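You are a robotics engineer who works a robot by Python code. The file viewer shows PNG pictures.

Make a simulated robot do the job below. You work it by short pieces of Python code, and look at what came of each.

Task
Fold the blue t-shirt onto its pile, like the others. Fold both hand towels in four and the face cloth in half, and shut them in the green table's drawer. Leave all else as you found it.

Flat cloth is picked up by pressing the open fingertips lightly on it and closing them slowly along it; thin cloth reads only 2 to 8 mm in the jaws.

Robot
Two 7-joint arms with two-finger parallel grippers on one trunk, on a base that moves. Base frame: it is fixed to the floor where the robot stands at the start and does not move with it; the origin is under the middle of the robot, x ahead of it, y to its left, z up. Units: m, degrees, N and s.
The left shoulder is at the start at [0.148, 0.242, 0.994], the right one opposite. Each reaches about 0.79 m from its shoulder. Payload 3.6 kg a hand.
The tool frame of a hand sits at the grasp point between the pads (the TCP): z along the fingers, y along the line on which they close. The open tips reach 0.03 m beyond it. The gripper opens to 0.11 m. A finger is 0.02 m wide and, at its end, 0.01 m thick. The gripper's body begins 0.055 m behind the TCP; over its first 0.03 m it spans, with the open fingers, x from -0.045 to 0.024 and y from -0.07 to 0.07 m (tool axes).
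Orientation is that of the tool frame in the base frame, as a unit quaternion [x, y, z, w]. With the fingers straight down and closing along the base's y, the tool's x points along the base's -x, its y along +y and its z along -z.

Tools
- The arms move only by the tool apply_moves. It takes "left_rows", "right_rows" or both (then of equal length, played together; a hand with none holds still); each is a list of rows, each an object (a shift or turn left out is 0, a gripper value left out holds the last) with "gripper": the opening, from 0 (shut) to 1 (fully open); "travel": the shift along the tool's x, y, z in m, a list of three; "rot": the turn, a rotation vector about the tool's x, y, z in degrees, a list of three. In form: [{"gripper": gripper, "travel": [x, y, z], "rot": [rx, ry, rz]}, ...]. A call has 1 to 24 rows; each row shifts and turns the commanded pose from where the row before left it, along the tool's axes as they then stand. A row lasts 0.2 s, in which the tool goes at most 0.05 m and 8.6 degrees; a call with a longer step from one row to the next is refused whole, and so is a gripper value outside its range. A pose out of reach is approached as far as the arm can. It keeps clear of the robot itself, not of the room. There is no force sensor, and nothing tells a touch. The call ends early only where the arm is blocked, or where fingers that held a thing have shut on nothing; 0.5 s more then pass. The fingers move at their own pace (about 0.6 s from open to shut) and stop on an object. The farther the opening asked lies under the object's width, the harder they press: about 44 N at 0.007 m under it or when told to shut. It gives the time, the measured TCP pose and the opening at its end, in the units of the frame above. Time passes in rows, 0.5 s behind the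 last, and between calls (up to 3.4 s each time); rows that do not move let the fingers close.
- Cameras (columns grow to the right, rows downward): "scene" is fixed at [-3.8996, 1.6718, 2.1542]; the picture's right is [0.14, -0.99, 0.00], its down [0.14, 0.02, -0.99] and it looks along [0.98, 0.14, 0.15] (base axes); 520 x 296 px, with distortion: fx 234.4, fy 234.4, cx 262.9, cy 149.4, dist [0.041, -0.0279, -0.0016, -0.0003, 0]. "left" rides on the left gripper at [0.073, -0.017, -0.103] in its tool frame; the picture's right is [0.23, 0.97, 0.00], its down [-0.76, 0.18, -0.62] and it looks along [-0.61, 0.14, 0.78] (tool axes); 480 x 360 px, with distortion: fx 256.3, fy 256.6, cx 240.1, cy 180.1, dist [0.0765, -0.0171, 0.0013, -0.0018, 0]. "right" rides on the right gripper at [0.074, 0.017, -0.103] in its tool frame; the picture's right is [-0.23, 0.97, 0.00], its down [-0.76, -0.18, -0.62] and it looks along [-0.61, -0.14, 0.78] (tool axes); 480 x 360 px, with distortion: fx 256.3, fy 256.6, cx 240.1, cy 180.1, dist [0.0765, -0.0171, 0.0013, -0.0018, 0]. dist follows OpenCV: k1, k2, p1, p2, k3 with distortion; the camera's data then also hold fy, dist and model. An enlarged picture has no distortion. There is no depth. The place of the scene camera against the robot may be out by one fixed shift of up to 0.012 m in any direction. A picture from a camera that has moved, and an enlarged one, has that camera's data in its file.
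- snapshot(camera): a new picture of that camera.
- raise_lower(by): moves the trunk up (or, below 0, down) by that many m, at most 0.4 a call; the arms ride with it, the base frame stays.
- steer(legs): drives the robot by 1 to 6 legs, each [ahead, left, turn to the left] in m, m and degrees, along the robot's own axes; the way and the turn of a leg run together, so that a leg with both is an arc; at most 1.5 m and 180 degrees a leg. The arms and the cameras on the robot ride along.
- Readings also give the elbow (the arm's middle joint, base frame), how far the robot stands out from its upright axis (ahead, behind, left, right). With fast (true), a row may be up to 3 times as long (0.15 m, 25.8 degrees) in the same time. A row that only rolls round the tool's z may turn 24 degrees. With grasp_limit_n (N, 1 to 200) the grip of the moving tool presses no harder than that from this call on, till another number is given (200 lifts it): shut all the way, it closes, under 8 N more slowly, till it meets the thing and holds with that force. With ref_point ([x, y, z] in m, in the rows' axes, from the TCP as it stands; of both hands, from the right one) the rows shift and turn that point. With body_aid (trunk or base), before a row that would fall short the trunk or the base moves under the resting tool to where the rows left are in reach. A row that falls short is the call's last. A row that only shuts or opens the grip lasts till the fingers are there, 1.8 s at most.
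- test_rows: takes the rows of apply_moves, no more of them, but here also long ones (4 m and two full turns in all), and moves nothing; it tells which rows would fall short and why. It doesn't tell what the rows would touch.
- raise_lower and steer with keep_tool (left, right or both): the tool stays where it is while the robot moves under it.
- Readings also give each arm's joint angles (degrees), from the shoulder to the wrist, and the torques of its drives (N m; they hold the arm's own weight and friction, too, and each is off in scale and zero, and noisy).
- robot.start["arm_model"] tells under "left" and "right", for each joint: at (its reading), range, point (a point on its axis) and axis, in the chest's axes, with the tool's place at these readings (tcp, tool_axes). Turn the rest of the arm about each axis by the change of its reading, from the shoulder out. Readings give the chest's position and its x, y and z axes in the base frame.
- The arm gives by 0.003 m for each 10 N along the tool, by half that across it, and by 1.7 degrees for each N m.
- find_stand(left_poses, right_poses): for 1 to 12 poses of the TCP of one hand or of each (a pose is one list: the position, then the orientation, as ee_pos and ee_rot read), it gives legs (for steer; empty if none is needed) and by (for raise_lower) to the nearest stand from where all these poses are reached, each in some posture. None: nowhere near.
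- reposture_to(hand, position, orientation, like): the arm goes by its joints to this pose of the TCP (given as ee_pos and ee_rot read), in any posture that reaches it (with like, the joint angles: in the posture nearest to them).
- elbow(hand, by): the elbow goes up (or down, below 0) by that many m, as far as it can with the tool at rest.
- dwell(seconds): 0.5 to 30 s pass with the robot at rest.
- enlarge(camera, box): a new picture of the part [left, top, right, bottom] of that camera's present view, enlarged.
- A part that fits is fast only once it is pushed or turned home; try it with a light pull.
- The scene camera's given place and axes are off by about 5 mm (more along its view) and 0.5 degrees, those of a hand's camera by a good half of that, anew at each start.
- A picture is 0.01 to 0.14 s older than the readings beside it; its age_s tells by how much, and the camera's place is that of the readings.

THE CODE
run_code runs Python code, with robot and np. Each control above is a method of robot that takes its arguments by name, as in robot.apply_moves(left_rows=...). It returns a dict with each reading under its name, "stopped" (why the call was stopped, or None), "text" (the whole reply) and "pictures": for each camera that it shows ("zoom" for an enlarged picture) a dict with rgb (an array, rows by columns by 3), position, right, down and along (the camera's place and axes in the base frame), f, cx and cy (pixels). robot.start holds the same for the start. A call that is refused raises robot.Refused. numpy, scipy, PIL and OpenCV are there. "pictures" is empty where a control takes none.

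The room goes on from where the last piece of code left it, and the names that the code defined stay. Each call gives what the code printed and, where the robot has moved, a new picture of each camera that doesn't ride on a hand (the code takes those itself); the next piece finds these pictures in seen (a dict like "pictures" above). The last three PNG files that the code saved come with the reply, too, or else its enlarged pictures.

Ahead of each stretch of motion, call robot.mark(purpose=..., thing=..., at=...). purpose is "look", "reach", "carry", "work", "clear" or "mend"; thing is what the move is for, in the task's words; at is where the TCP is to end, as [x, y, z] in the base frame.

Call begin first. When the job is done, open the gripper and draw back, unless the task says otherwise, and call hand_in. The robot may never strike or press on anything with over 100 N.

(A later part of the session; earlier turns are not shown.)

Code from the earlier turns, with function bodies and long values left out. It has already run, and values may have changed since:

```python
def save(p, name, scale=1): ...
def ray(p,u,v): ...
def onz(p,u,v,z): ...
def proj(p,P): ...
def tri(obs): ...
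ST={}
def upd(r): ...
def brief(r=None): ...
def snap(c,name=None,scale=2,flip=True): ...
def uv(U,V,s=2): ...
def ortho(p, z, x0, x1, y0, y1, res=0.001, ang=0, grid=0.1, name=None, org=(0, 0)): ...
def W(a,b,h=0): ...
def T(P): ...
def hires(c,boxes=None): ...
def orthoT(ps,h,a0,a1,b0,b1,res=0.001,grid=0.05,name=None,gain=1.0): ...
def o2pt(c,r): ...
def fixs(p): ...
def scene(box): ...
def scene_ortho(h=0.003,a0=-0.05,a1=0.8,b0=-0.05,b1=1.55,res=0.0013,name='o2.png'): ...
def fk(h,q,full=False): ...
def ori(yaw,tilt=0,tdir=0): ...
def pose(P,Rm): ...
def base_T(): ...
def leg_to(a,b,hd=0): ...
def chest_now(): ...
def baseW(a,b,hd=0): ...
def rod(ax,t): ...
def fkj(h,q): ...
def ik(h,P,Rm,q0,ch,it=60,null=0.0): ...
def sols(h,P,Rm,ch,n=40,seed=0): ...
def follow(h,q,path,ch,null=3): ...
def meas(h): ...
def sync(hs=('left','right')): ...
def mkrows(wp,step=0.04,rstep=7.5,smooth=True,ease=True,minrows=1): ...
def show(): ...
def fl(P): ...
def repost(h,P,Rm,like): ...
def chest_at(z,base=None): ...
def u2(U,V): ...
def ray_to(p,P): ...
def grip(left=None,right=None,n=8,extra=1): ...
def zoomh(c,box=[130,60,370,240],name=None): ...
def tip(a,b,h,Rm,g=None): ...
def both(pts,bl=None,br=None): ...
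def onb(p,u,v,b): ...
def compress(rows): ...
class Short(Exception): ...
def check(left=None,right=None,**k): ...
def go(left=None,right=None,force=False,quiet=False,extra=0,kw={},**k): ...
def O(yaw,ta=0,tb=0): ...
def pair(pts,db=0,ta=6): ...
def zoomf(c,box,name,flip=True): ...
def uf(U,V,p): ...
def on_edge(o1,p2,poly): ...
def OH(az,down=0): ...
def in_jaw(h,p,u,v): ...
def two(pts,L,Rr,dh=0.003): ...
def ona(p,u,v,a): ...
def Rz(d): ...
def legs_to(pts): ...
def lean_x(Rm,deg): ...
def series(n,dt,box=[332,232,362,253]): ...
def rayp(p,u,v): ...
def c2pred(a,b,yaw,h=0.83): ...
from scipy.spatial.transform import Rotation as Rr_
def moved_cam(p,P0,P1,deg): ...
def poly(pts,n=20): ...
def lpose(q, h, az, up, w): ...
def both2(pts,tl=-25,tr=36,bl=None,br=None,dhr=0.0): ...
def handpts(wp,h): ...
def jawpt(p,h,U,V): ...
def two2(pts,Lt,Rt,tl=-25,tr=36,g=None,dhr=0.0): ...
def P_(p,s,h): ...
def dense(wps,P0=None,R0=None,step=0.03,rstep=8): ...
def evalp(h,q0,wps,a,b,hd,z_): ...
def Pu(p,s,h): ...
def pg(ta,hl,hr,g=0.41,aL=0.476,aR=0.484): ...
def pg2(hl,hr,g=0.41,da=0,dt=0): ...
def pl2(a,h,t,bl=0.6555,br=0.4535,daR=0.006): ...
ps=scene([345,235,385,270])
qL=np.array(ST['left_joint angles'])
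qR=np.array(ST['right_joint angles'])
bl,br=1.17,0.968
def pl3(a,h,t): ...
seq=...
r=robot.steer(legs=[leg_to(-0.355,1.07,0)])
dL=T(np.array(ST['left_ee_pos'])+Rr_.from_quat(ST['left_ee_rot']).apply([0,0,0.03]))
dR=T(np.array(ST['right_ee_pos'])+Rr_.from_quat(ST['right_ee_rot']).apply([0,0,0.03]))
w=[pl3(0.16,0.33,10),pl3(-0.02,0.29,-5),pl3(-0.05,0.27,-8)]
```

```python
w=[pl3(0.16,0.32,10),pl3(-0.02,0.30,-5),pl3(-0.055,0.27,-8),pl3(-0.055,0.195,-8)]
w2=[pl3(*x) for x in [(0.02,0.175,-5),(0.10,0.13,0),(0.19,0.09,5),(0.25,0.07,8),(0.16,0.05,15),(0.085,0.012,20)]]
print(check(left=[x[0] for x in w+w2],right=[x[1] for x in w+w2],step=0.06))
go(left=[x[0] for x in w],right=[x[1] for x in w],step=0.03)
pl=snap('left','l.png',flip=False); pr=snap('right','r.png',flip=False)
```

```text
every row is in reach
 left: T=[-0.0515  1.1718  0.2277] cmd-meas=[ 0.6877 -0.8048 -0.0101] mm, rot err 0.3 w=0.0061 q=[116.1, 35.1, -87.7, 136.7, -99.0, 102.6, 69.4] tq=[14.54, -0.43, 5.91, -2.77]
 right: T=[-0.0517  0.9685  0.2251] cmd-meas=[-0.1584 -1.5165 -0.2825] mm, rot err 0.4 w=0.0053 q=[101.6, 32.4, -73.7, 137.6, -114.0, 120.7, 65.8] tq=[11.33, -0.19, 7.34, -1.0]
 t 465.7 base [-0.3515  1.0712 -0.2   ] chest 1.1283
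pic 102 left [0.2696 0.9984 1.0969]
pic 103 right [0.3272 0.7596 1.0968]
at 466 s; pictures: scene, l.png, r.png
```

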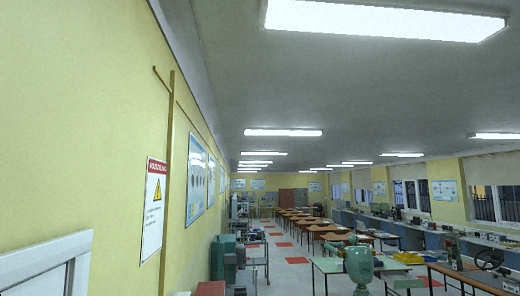

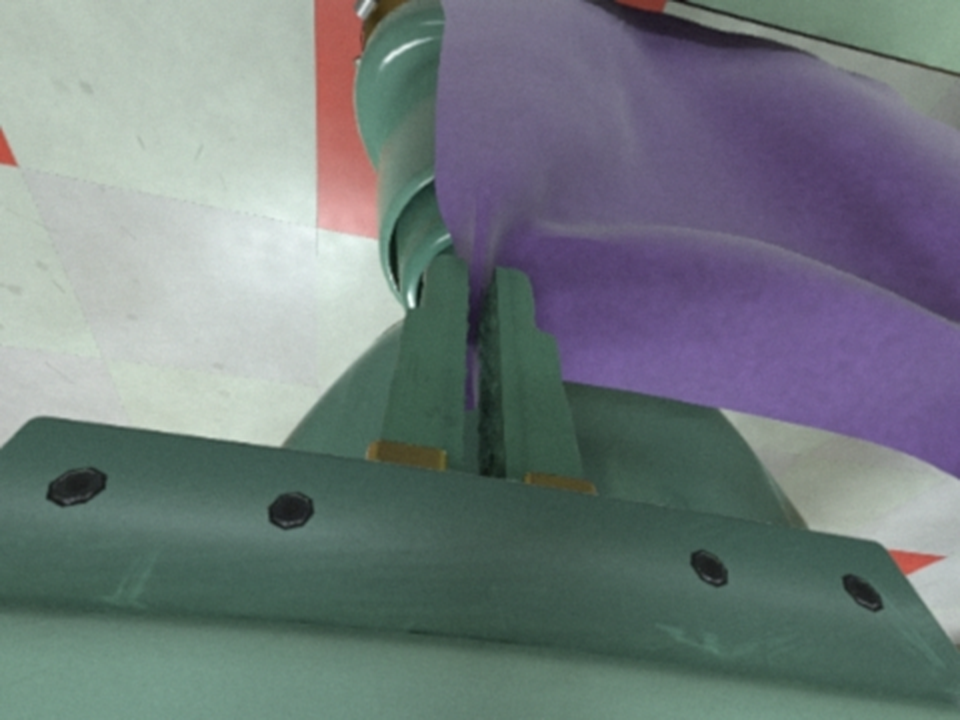

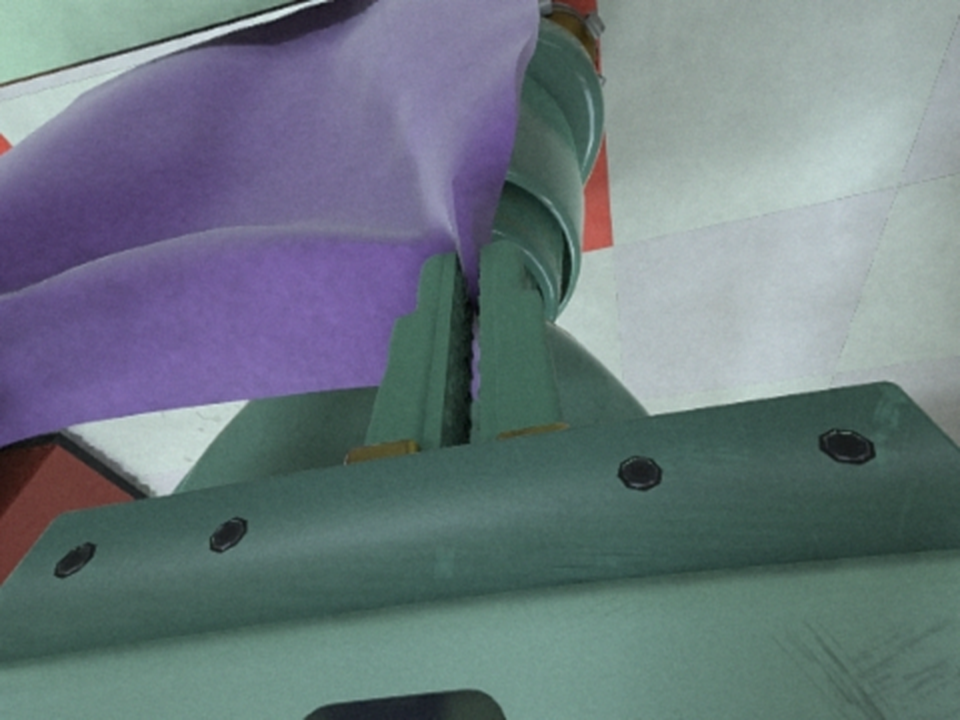

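```python
robot.mark(purpose='work',thing='face cloth',at=W(0.085,0.968,0.015).tolist())
w2=[pl3(*x) for x in [(0.0,0.165,-6),(0.09,0.12,0),(0.18,0.085,5),(0.245,0.065,8)]]
go(left=[x[0] for x in w2],right=[x[1] for x in w2],step=0.025)
pl=snap('left','l.png',flip=False); pr=snap('right','r.png',flip=False)
ps=scene([335,255,365,277]); save(ps,'s.png',2)
```

```text
left: T=[0.2405 1.1718 0.0985] cmd-meas=[ 0.3234 -0.7706 -0.8101] mm, rot err 0.2 w=0.0061 q=[103.2, 22.4, -103.2, 81.2, -117.4, 85.1, 35.4] tq=[23.66, 0.06, 7.61, -0.78]
 right: T=[0.2397 0.9674 0.0952] cmd-meas=[ 0.043  -0.4793 -0.6738] mm, rot err 0.1 w=0.0053 q=[94.4, 23.8, -90.6, 83.1, -132.6, 94.6, 32.2] tq=[15.64, 1.2, 9.37, 0.77]
 t 469.9 base [-0.3515  1.0712 -0.2   ] chest 1.1283
pic 104 left [0.5254 1.0634 0.9881]
pic 105 right [0.582  0.8221 0.9862]
at 470 s; pictures: scene, l.png, r.png, s.png
```

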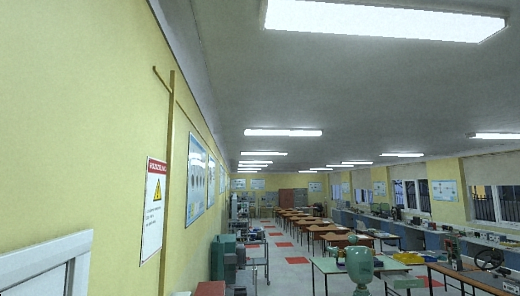

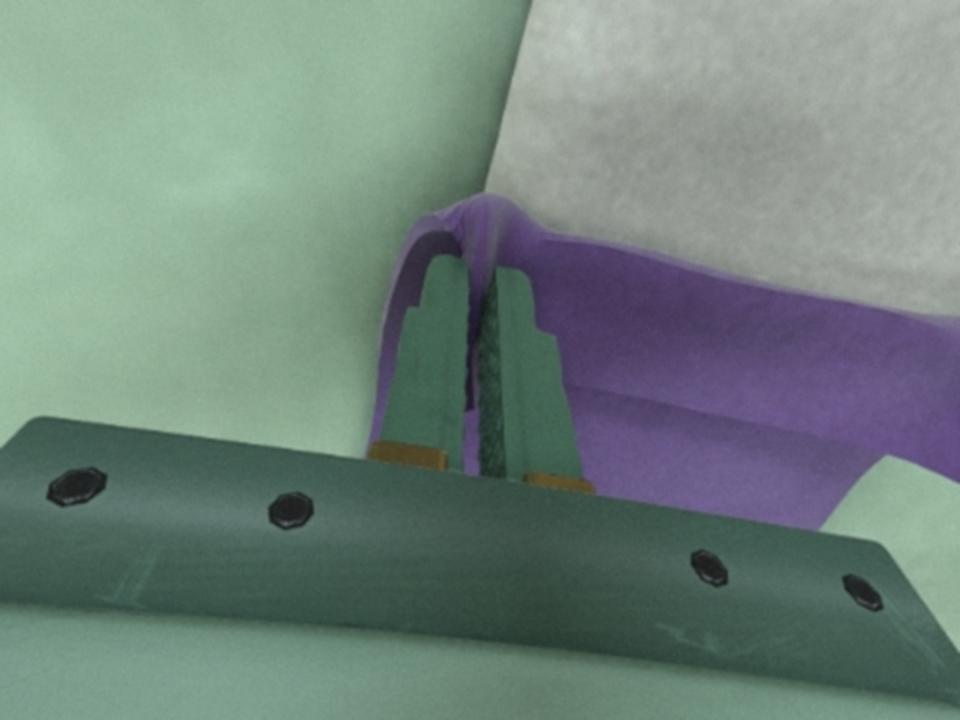

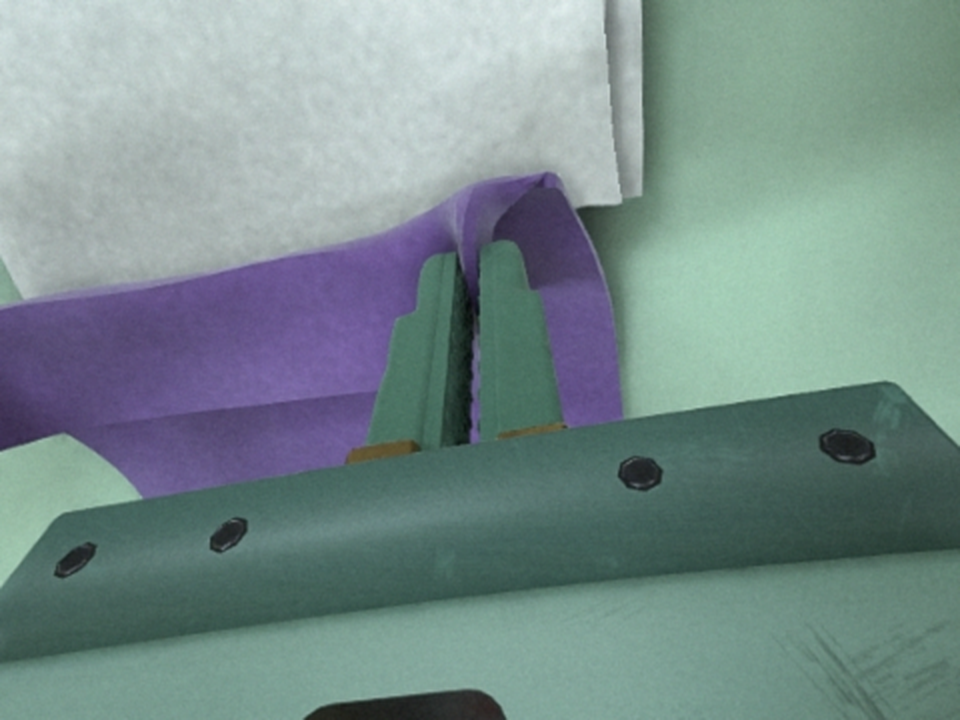

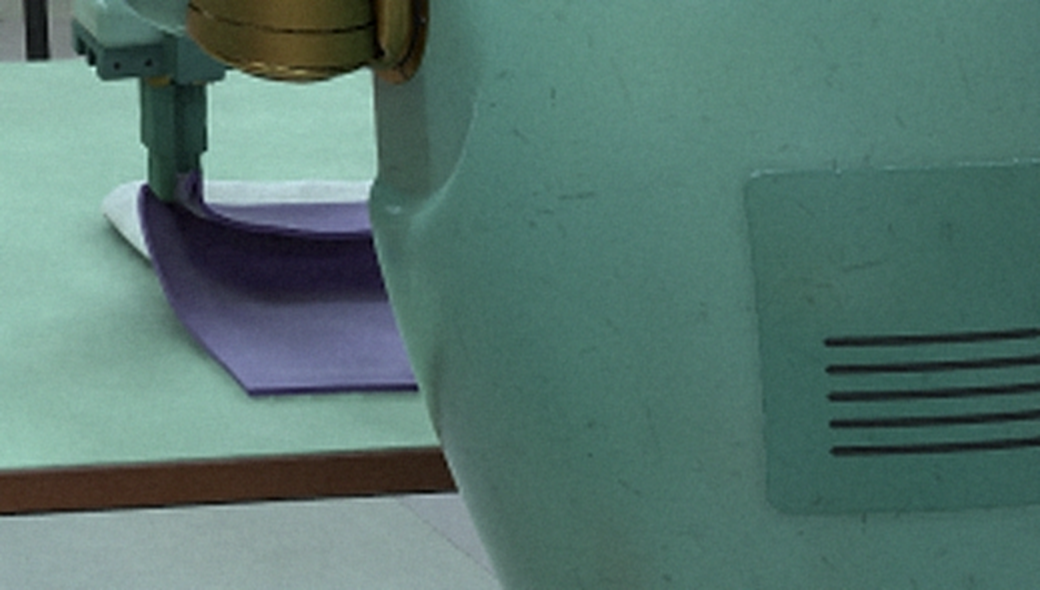

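```python
print(Pu(ps,(250,393),0.002).round(3), Pu(ps,(250,458),0.0).round(3))
w2=[pl3(*x) for x in [(0.215,0.052,10),(0.16,0.045,12)]]
go(left=[x[0] for x in w2],right=[x[1] for x in w2],step=0.025)
pl=snap('left','l.png',flip=False); pr=snap('right','r.png',flip=False)
ps=scene([335,259,355,274]); save(ps,'s.png',2)
```

```text
[0.093 1.198 0.002] [-0.004  1.242  0.   ]
 left: T=[0.1541 1.1716 0.0774] cmd-meas=[-0.3466 -0.5694 -0.0734] mm, rot err 0.2 w=0.0061 q=[103.5, 30.0, -107.0, 107.4, -129.5, 82.7, 57.9] tq=[19.35, -0.53, 7.59, -0.82]
 right: T=[0.1528 0.9676 0.0744] cmd-meas=[-0.0805 -0.5912 -0.3089] mm, rot err 0.3 w=0.0053 q=[90.5, 31.9, -92.2, 108.8, -144.7, 96.6, 50.3] tq=[13.7, -0.06, 9.55, 1.03]
 t 471.6 base [-0.3515  1.0712 -0.2   ] chest 1.1268
pic 106 left [0.4335 1.0401 0.9709]
pic 107 right [0.4897 0.7982 0.969 ]
at 472 s; pictures: scene, l.png, r.png, s.png
```

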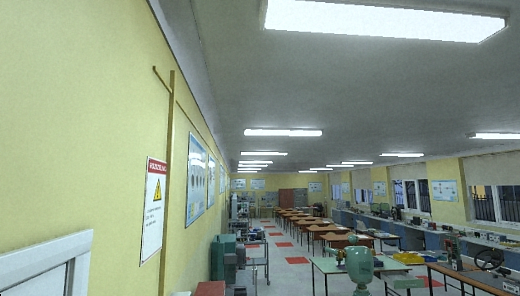

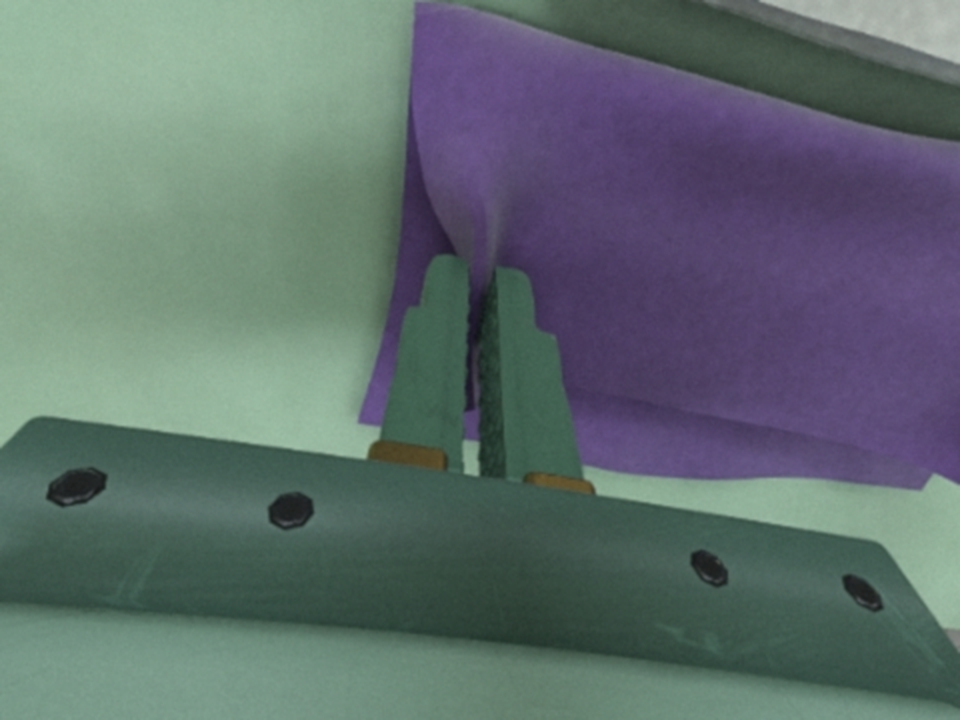

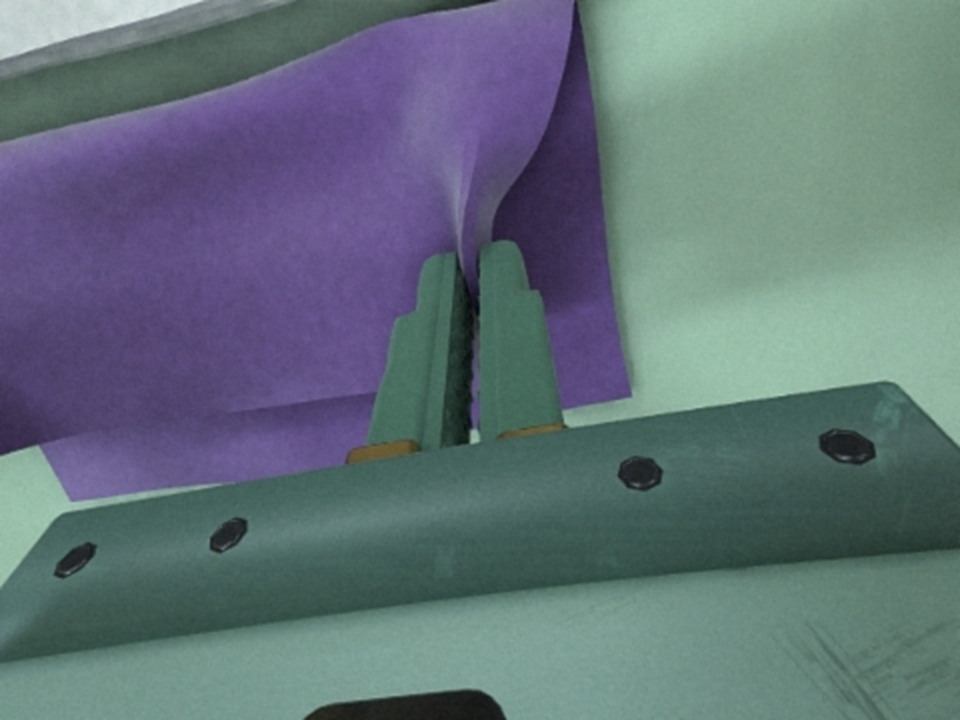

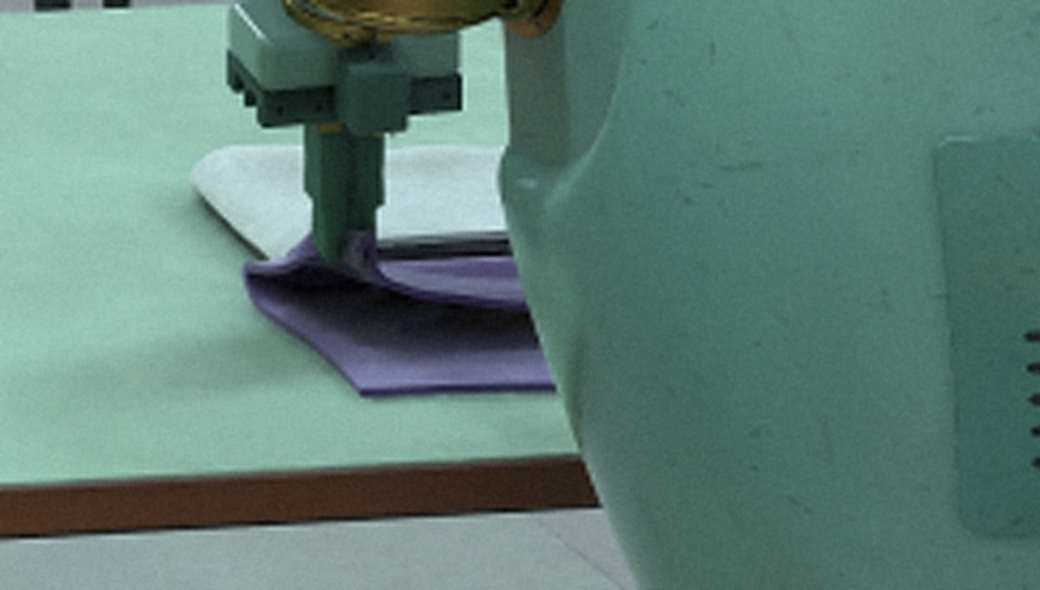

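```python
for s,h in [((359,422),0.005),((922,489),0.005),((416,3),0.015),((650,475),0.005),((405,190),0.005)]: print('L',s,Pu(pl,s,h).round(3))
for s,h in [((632,396),0.002),((70,501),0.002),((575,2),0.012),((600,180),0.002)]: print('R',s,Pu(pr,s,h).round(3))
```

```text
L (359, 422) [0.074 1.201 0.005]
L (922, 489) [0.082 0.923 0.005]
L (416, 3) [0.224 1.201 0.015]
L (650, 475) [0.067 1.062 0.005]
L (405, 190) [0.172 1.197 0.005]
R (632, 396) [0.089 0.924 0.002]
R (70, 501) [0.079 1.196 0.002]
R (575, 2) [0.223 0.929 0.012]
R (600, 180) [0.174 0.926 0.002]
at 472 s; pictures: none, as the robot has not moved
```

```python
def pl4(da,h,t,db=0,g=None): return (tip(0.121+da,1.166+db,h+0.004,O(-180,t,-2),g),tip(0.129+da,0.9625-db,h,O(180,t+2,2),g))
w2=[pl4(0.008,0.033,17),pl4(0,0.011,21)]
go(left=[x[0] for x in w2],right=[x[1] for x in w2],step=0.015,quiet=True)
robot.mark(purpose='clear',thing='face cloth',at=W(0.13,0.95,0.08).tolist())
w2=[pl4(0,0.012,21,0.013,0.3)]
go(left=[x[0] for x in w2],right=[x[1] for x in w2],minrows=4,ease=False,quiet=True)
w2=[pl4(0,0.03,19,0.016,0.3),pl4(0.01,0.08,14,0.02,0.41)]
go(left=[x[0] for x in w2],right=[x[1] for x in w2],step=0.02)
pl=snap('left','l.png',flip=False); pr=snap('right','r.png',flip=False)
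ps=scene([335,259,355,274]); save(ps,'s.png',2)
```

```text
left: T=[0.1237 1.1881 0.1142] cmd-meas=[-0.0002 -1.1326 -1.1089] mm, rot err 0.3 w=0.0458 q=[108.0, 35.4, -106.0, 118.5, -131.3, 86.9, 61.0] tq=[18.92, -1.03, 7.18, -0.9]
 right: T=[0.1304 0.9422 0.1095] cmd-meas=[ 0.3182 -0.7037 -0.6797] mm, rot err 0.4 w=0.0434 q=[96.5, 38.4, -94.2, 118.9, -143.1, 97.3, 53.6] tq=[12.47, 0.27, 8.68, 0.88]
 t 476.8 base [-0.3515  1.0712 -0.2   ] chest 1.1273
pic 108 left [0.3964 1.0478 1.0091]
pic 109 right [0.4698 0.767  1.0058]
at 477 s; pictures: scene, l.png, r.png, s.png
```

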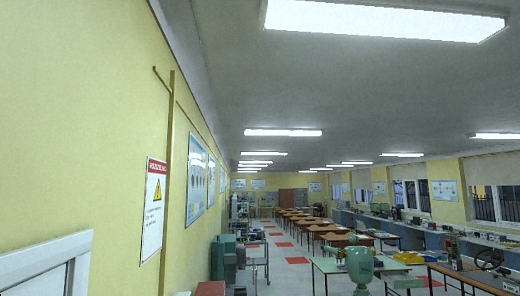

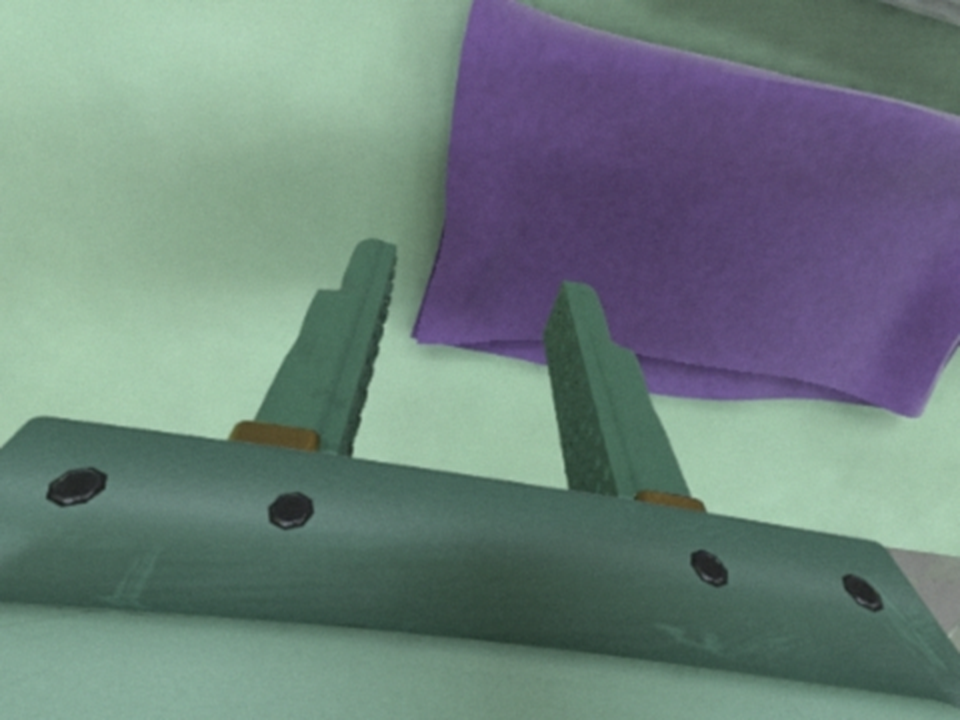

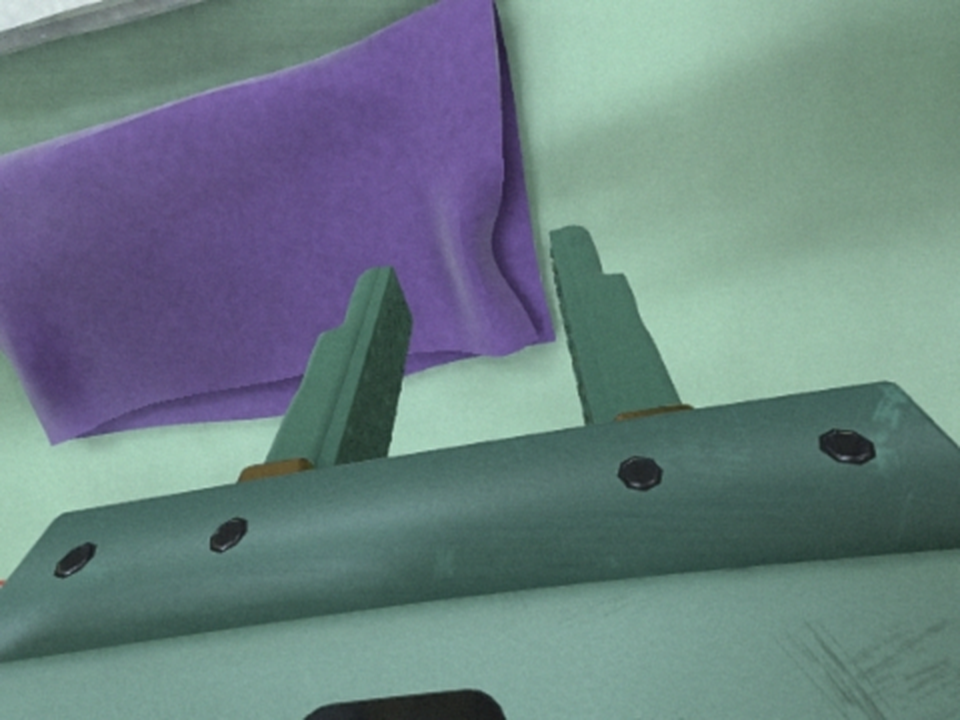

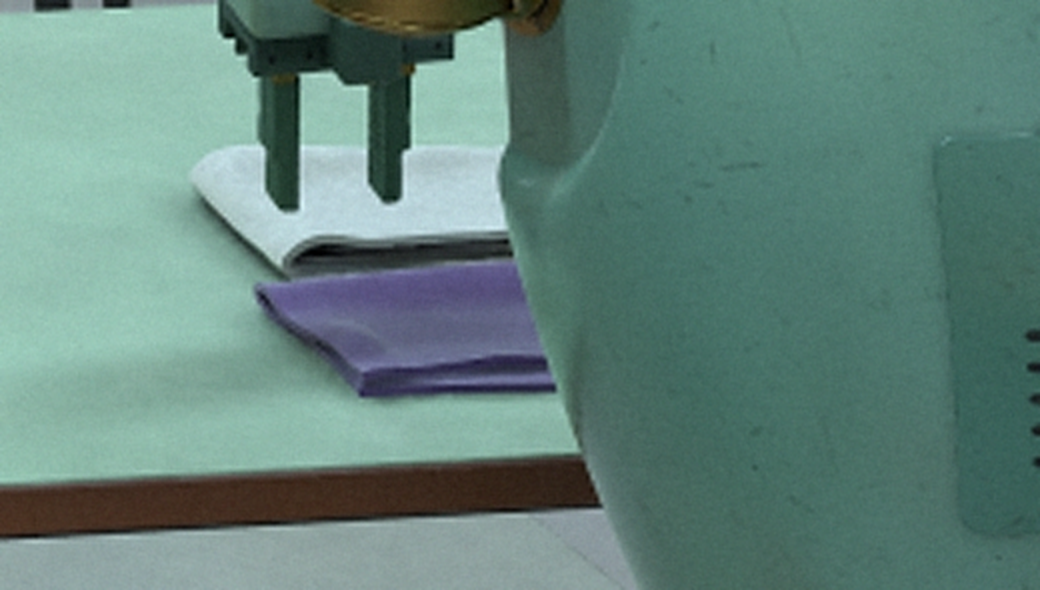

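```python
robot.mark(purpose='reach',thing='white hand towel and face cloth',at=W(0.303,0.935,0.03).tolist())
Lw=[tip(0.135,1.186,0.045,O(-180,5,-4),0.41)]
Rw=[tip(0.303,0.936,0.06,O(180,5,10),0.5)]
go(left=Lw,right=Rw)
pl=snap('left','l.png',flip=False); pr=snap('right','r.png',flip=False)
```

```text
left: T=[0.1326 1.1891 0.0752] cmd-meas=[-0.261  -1.0085 -0.387 ] mm, rot err 0.3 w=0.0458 q=[103.3, 34.1, -106.6, 109.1, -122.3, 82.3, 53.3] tq=[19.57, -0.4, 7.39, 0.2]
 right: T=[0.3006 0.9324 0.0902] cmd-meas=[-0.2359 -1.6356 -0.7682] mm, rot err 0.1 w=0.0554 q=[93.8, 20.9, -87.8, 59.3, -117.8, 89.8, 11.7] tq=[17.69, 0.91, 8.21, 0.88]
 t 478.4 base [-0.3515  1.0712 -0.2   ] chest 1.1266
pic 110 left [0.4209 1.0582 0.961 ]
pic 111 right [0.6625 0.7908 0.9717]
at 478 s; pictures: scene, l.png, r.png
```

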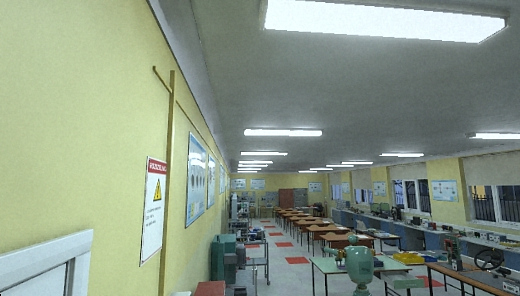

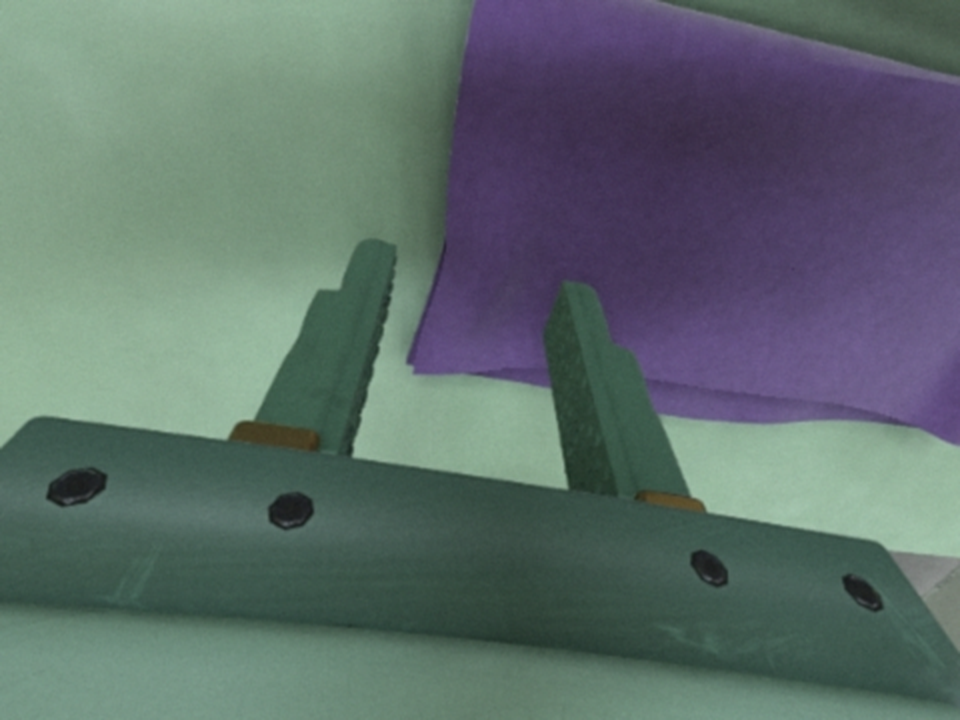

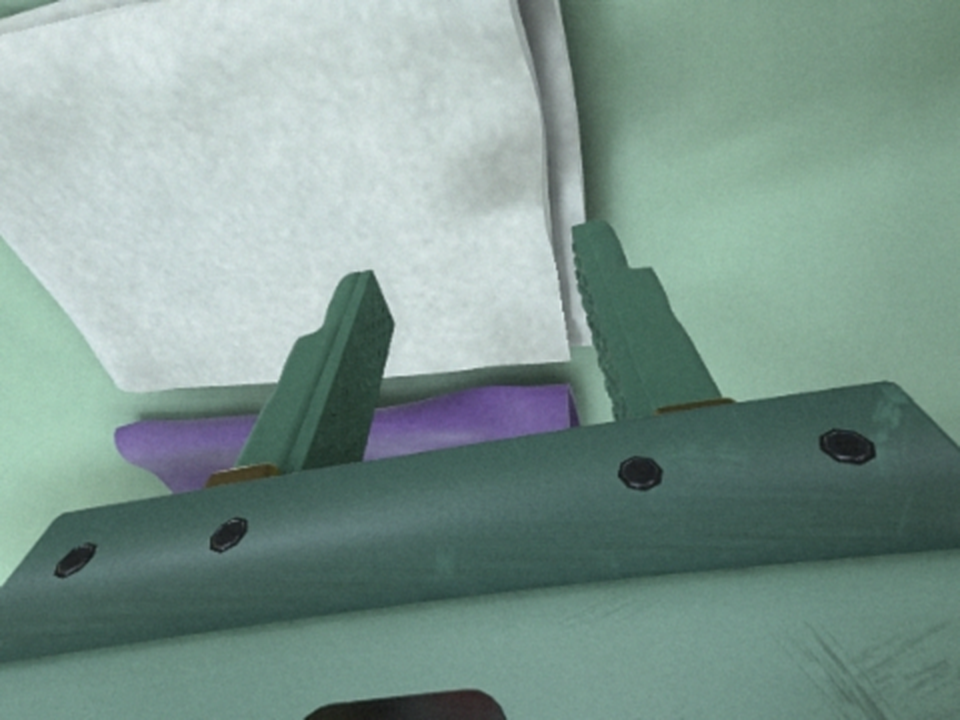

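```python
for s,h in [((413,373),0.010),((407,363),0.005),((446,200),0.009),((455,130),0.009),((474,3),0.012)]: print('L',s,Pu(pl,s,h).round(3))
for s,h in [((570,360),0.014),((592,344),0.009),((546,180),0.014),((584,200),0.009),((578,130),0.009),((540,100),0.016),((557,3),0.012),((120,390),0.02)]: print('R',s,Pu(pr,s,h).round(3))
```

```text
L (413, 373) [0.073 1.198 0.01 ]
L (407, 363) [0.075 1.201 0.005]
L (446, 200) [0.145 1.198 0.009]
L (455, 130) [0.167 1.199 0.009]
L (474, 3) [0.198 1.201 0.012]
R (570, 360) [0.24  0.921 0.014]
R (592, 344) [0.244 0.912 0.009]
R (546, 180) [0.315 0.92  0.014]
R (584, 200) [0.304 0.908 0.009]
R (578, 130) [0.327 0.908 0.009]
R (540, 100) [0.339 0.917 0.016]
R (557, 3) [0.362 0.909 0.012]
R (120, 390) [0.248 1.152 0.02 ]
at 478 s; pictures: none, as the robot has not moved
```

```python
go(left=[tip(0.132,1.181,0.004,O(-180,4,-6),0.41)],right=[tip(0.302,0.9305,0.0035,O(180,4,10),0.5)],step=0.015,minrows=5)
z=zoomh('left',[120,50,360,230],'lz.png'); z=zoomh('right',[120,50,360,230],'rz.png')
```

```text
left: T=[0.1299 1.1861 0.0366] cmd-meas=[-0.0139 -1.9411 -2.837 ] mm, rot err 0.6 w=0.0458 q=[97.6, 33.9, -106.9, 106.7, -124.2, 77.4, 54.3] tq=[16.9, 0.0, 6.15, 1.15]
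 right: T=[0.3003 0.9263 0.036 ] cmd-meas=[-0.4054 -1.0317 -3.0277] mm, rot err 0.4 w=0.0555 q=[88.4, 18.8, -87.8, 53.1, -117.1, 84.9, 8.7] tq=[15.52, 1.71, 6.81, 0.41]
 t 479.7 base [-0.3515  1.0712 -0.2   ] chest 1.1267
at 480 s; pictures: scene, lz.png, rz.png
```

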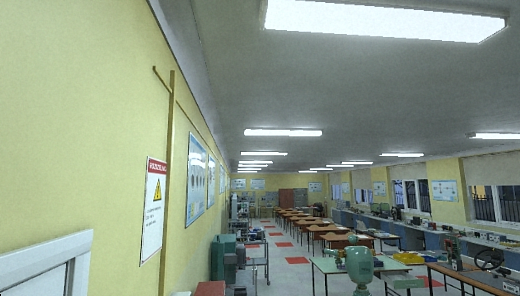

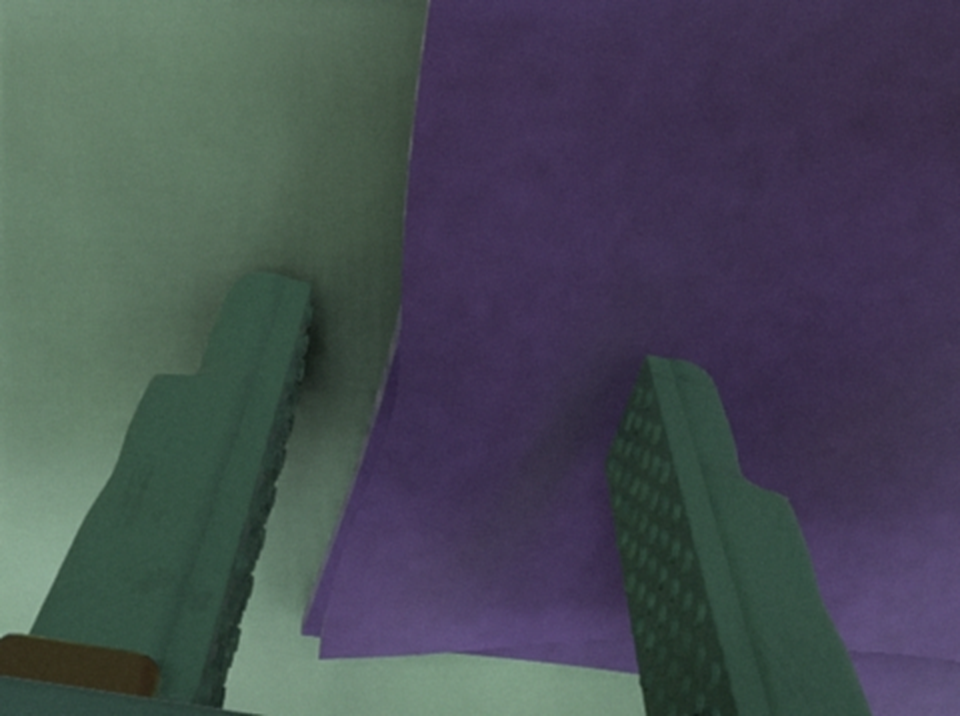

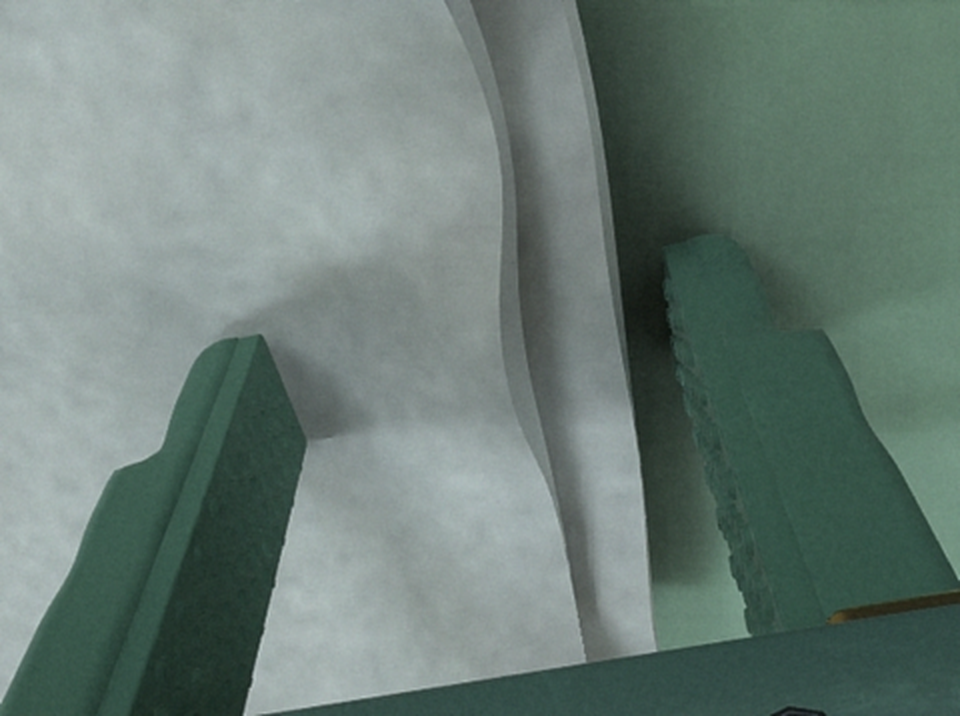

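```python
go(left=[tip(0.132,1.181-0.017,0.004,O(-180,4,-13),0)],right=[tip(0.302,0.9305+0.018,0.003,O(180,4,19),0)],minrows=9,ease=False,extra=2)
z=zoomh('left',[120,50,360,230],'lz.png'); z=zoomh('right',[120,50,360,230],'rz.png')
```

```text
left: T=[0.1297 1.1722 0.0367] cmd-meas=[ 0.1955 -1.4647 -3.5401] mm, rot err 0.2 w=0.0086 q=[94.2, 35.8, -103.3, 106.6, -121.7, 72.2, 53.6] tq=[16.11, -1.05, 5.88, 1.01]
 right: T=[0.3006 0.9379 0.0374] cmd-meas=[-0.6569  0.8293 -6.1035] mm, rot err 0.4 w=0.0123 q=[85.4, 20.4, -82.4, 53.4, -112.1, 81.1, 6.5] tq=[11.07, -0.55, 4.81, 2.13]
 t 482.0 base [-0.3515  1.0712 -0.2   ] chest 1.1266
at 482 s; pictures: scene, lz.png, rz.png
```

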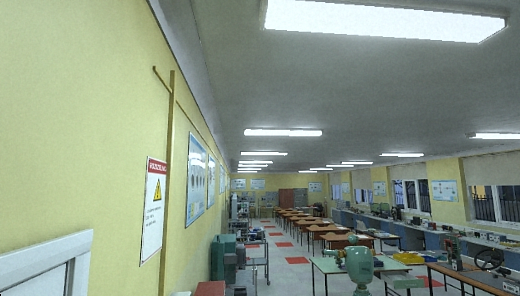

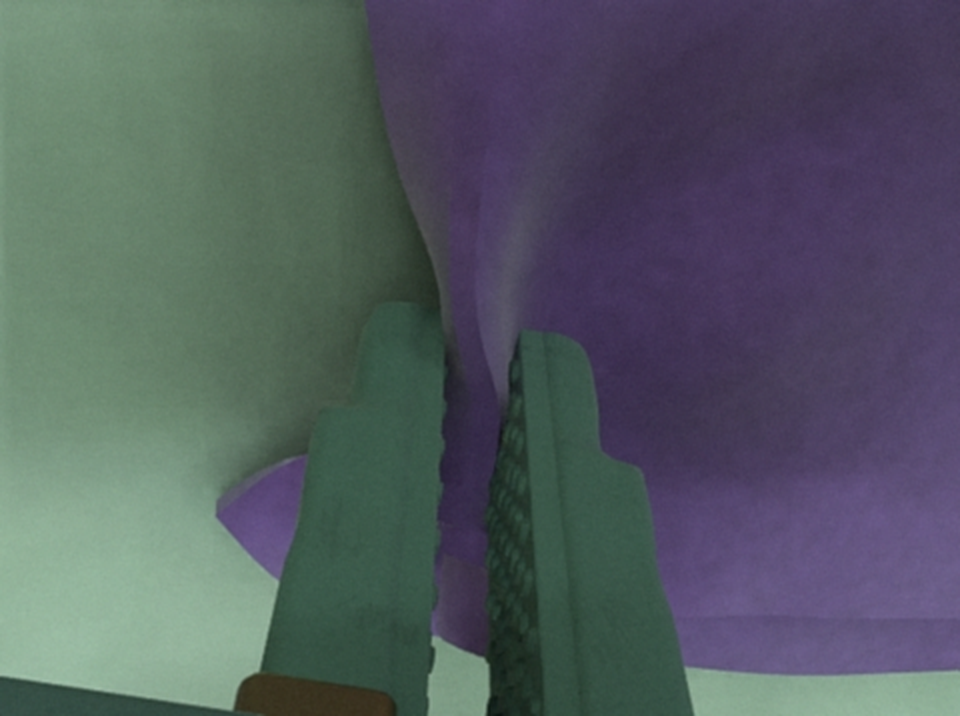

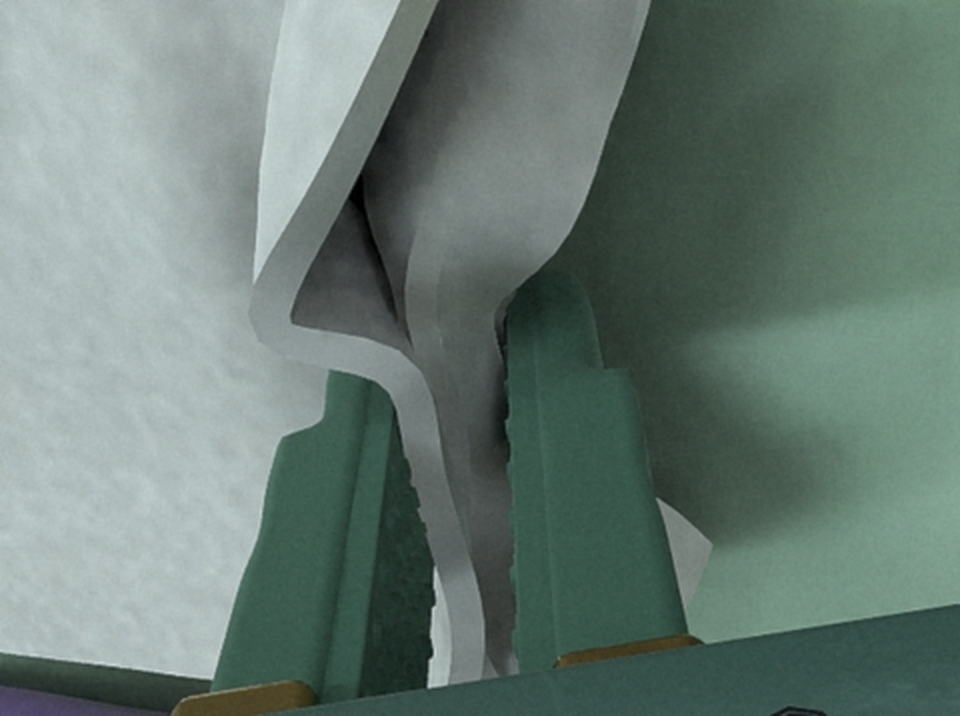

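```python
robot.mark(purpose='carry',thing='white hand towel and face cloth',at=W(-0.085,0.23,-0.11).tolist())
go(left=[tip(0.132,1.158,0.055,O(-180,4,-13),None)],right=[tip(0.302,0.955,0.06,O(180,4,16),None)],step=0.02,minrows=5)
pl=snap('left','l.png',flip=False); pr=snap('right','r.png',flip=False)
ps=scene([335,259,355,274]); save(ps,'s.png',2)
```

```text
left: T=[0.1302 1.1661 0.085 ] cmd-meas=[-0.3206 -1.3513 -0.8401] mm, rot err 0.2 w=0.0083 q=[99.5, 36.0, -100.8, 109.3, -118.4, 77.6, 52.8] tq=[18.82, -0.68, 7.75, -0.08]
 right: T=[0.3009 0.9474 0.0898] cmd-meas=[-0.9993 -0.6829 -1.0324] mm, rot err 0.1 w=0.011 q=[92.0, 20.6, -84.8, 57.8, -113.9, 87.5, 10.2] tq=[17.69, 0.53, 8.21, 1.63]
 t 483.5 base [-0.3515  1.0712 -0.2   ] chest 1.1265
pic 112 left [0.4223 1.0514 0.9642]
pic 113 right [0.6625 0.7962 0.9663]
at 484 s; pictures: scene, l.png, r.png, s.png
```

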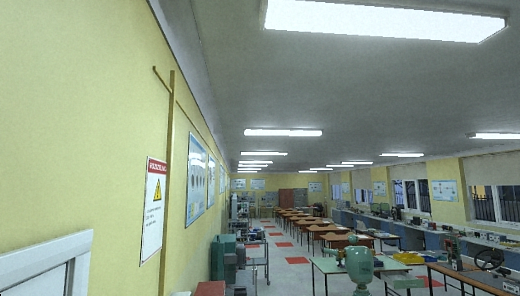

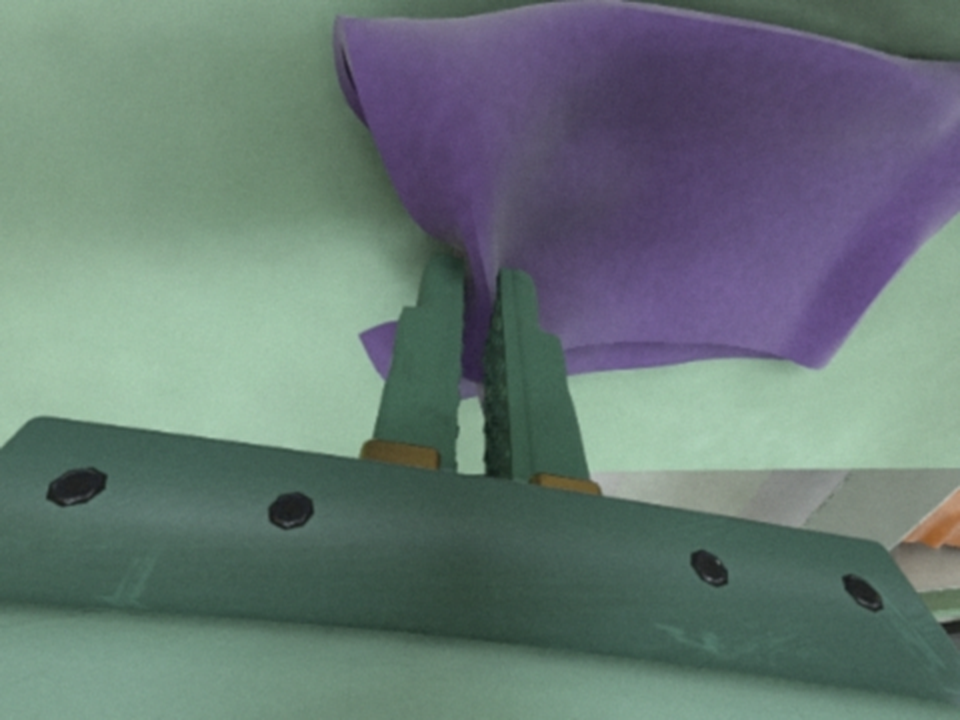

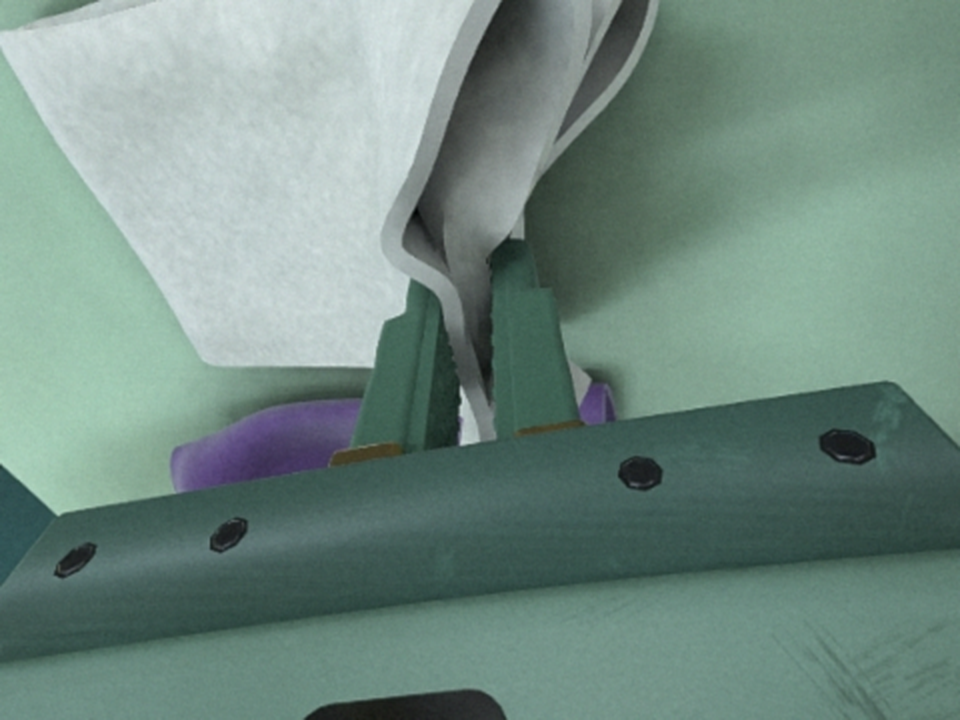

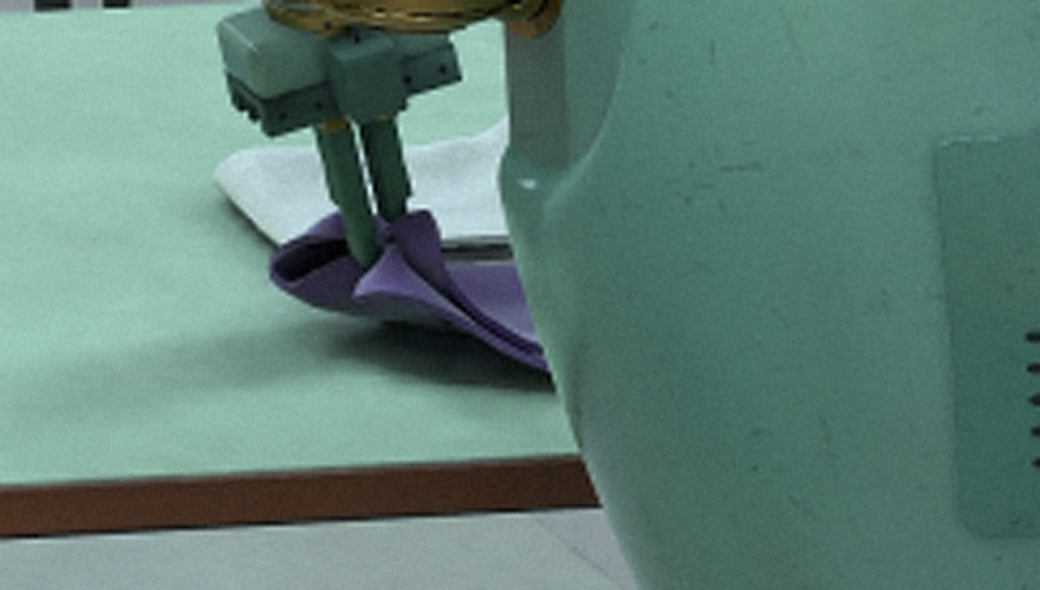

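```python
qL=np.array(ST['left_joint angles']); qR=np.array(ST['right_joint angles'])
Wp=[tip(-0.10,b,h,O(180,8,tb),None) for b,h,tb in [(0.47,0.25,10),(0.47,0.11,12),(0.45,0.065,14),(0.385,0.01,18),(0.32,-0.04,20),(0.265,-0.085,20),(0.235,-0.116,19)]]
Pp=[tip(-0.09,b,h,O(-180,8,tb),None) for b,h,tb in [(0.15,0.25,-15),(0.15,0.11,-15),(0.21,0.07,-15),(0.28,0.01,-15),(0.35,-0.05,-15),(0.42,-0.105,-13)]]
for s in [(-0.62,0.31,0,1.127),(-0.62,0.28,0,1.127),(-0.62,0.31,0,1.07),(-0.62,0.45,0,1.127),(-0.62,0.45,-20,1.127),(-0.62,0.45,-15,1.07),(-0.62,0.5,-22,1.07)]:
    print(s,'R',evalp('right',qR,dense(Wp),*s)); print('      L',evalp('left',qL,dense(Pp),*s))
```

```text
(-0.62, 0.31, 0, 1.127) R maxerr 0.000 qmin [  79.  -12. -106.   62. -122.   51.   45.] qmax [ 113.   28.  -88.   89. -112.  100.   64.]
      L maxerr 0.000 qmin [  83.   -9. -107.   64. -123.   56.   48.] qmax [ 115.   30.  -92.   89. -107.   90.   60.]
(-0.62, 0.28, 0, 1.127) R maxerr 0.000 qmin [  79.  -19. -106.   52. -123.   51.   42.] qmax [ 113.   23.  -88.   86. -112.  100.   64.]
      L maxerr 0.000 qmin [  82.   -3. -107.   71. -123.   56.   46.] qmax [ 115.   34.  -92.   92. -107.   90.   60.]
(-0.62, 0.31, 0, 1.07) R maxerr 0.000 qmin [  90.  -12. -106.   64. -126.   56.   44.] qmax [ 124.   33.  -84.  101. -110.  106.   69.]
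      L maxerr 0.000 qmin [  94.   -9. -108.   66. -125.   62.   48.] qmax [ 125.   35.  -88.  101. -105.   96.   64.]
(-0.62, 0.45, 0, 1.127) R maxerr 0.000 qmin [  74.   14. -103.   88. -120.   51.   29.] qmax [ 112.   47.  -87.  100. -113.  101.   59.]
      L maxerr 0.434 qmin [  83.  -20. -108.   48. -131.   57.   48.] qmax [ 120.   36.  -85.  104. -107.   80.  108.]
(-0.62, 0.45, -20, 1.127) R maxerr 0.000 qmin [  77.  -17. -101.   60. -112.   59.    9.] qmax [ 113.   14.  -87.   73. -105.   99.   38.]
      L maxerr 0.000 qmin [  83.   -5. -109.   57. -136.   58.   57.] qmax [ 115.   37.  -94.   97. -110.   92.   81.]
(-0.62, 0.45, -15, 1.07) R maxerr 0.000 qmin [  88.   -9. -101.   70. -112.   60.   26.] qmax [ 123.   29.  -83.   92. -108.  105.   48.]
      L maxerr 0.000 qmin [  95.  -14. -110.   49. -134.   64.   50.] qmax [ 125.   34.  -91.  105. -107.   98.   81.]
(-0.62, 0.5, -22, 1.07) R maxerr 0.000 qmin [  88.  -11. -100.   67. -110.   64.   10.] qmax [ 123.   22.  -83.   85. -106.  105.   39.]
      L maxerr 0.000 qmin [  95.  -14. -110.   43. -136.   65.   50.] qmax [ 124.   36.  -93.  106. -108.   99.   86.]
at 484 s; pictures: none, as the robot has not moved
```

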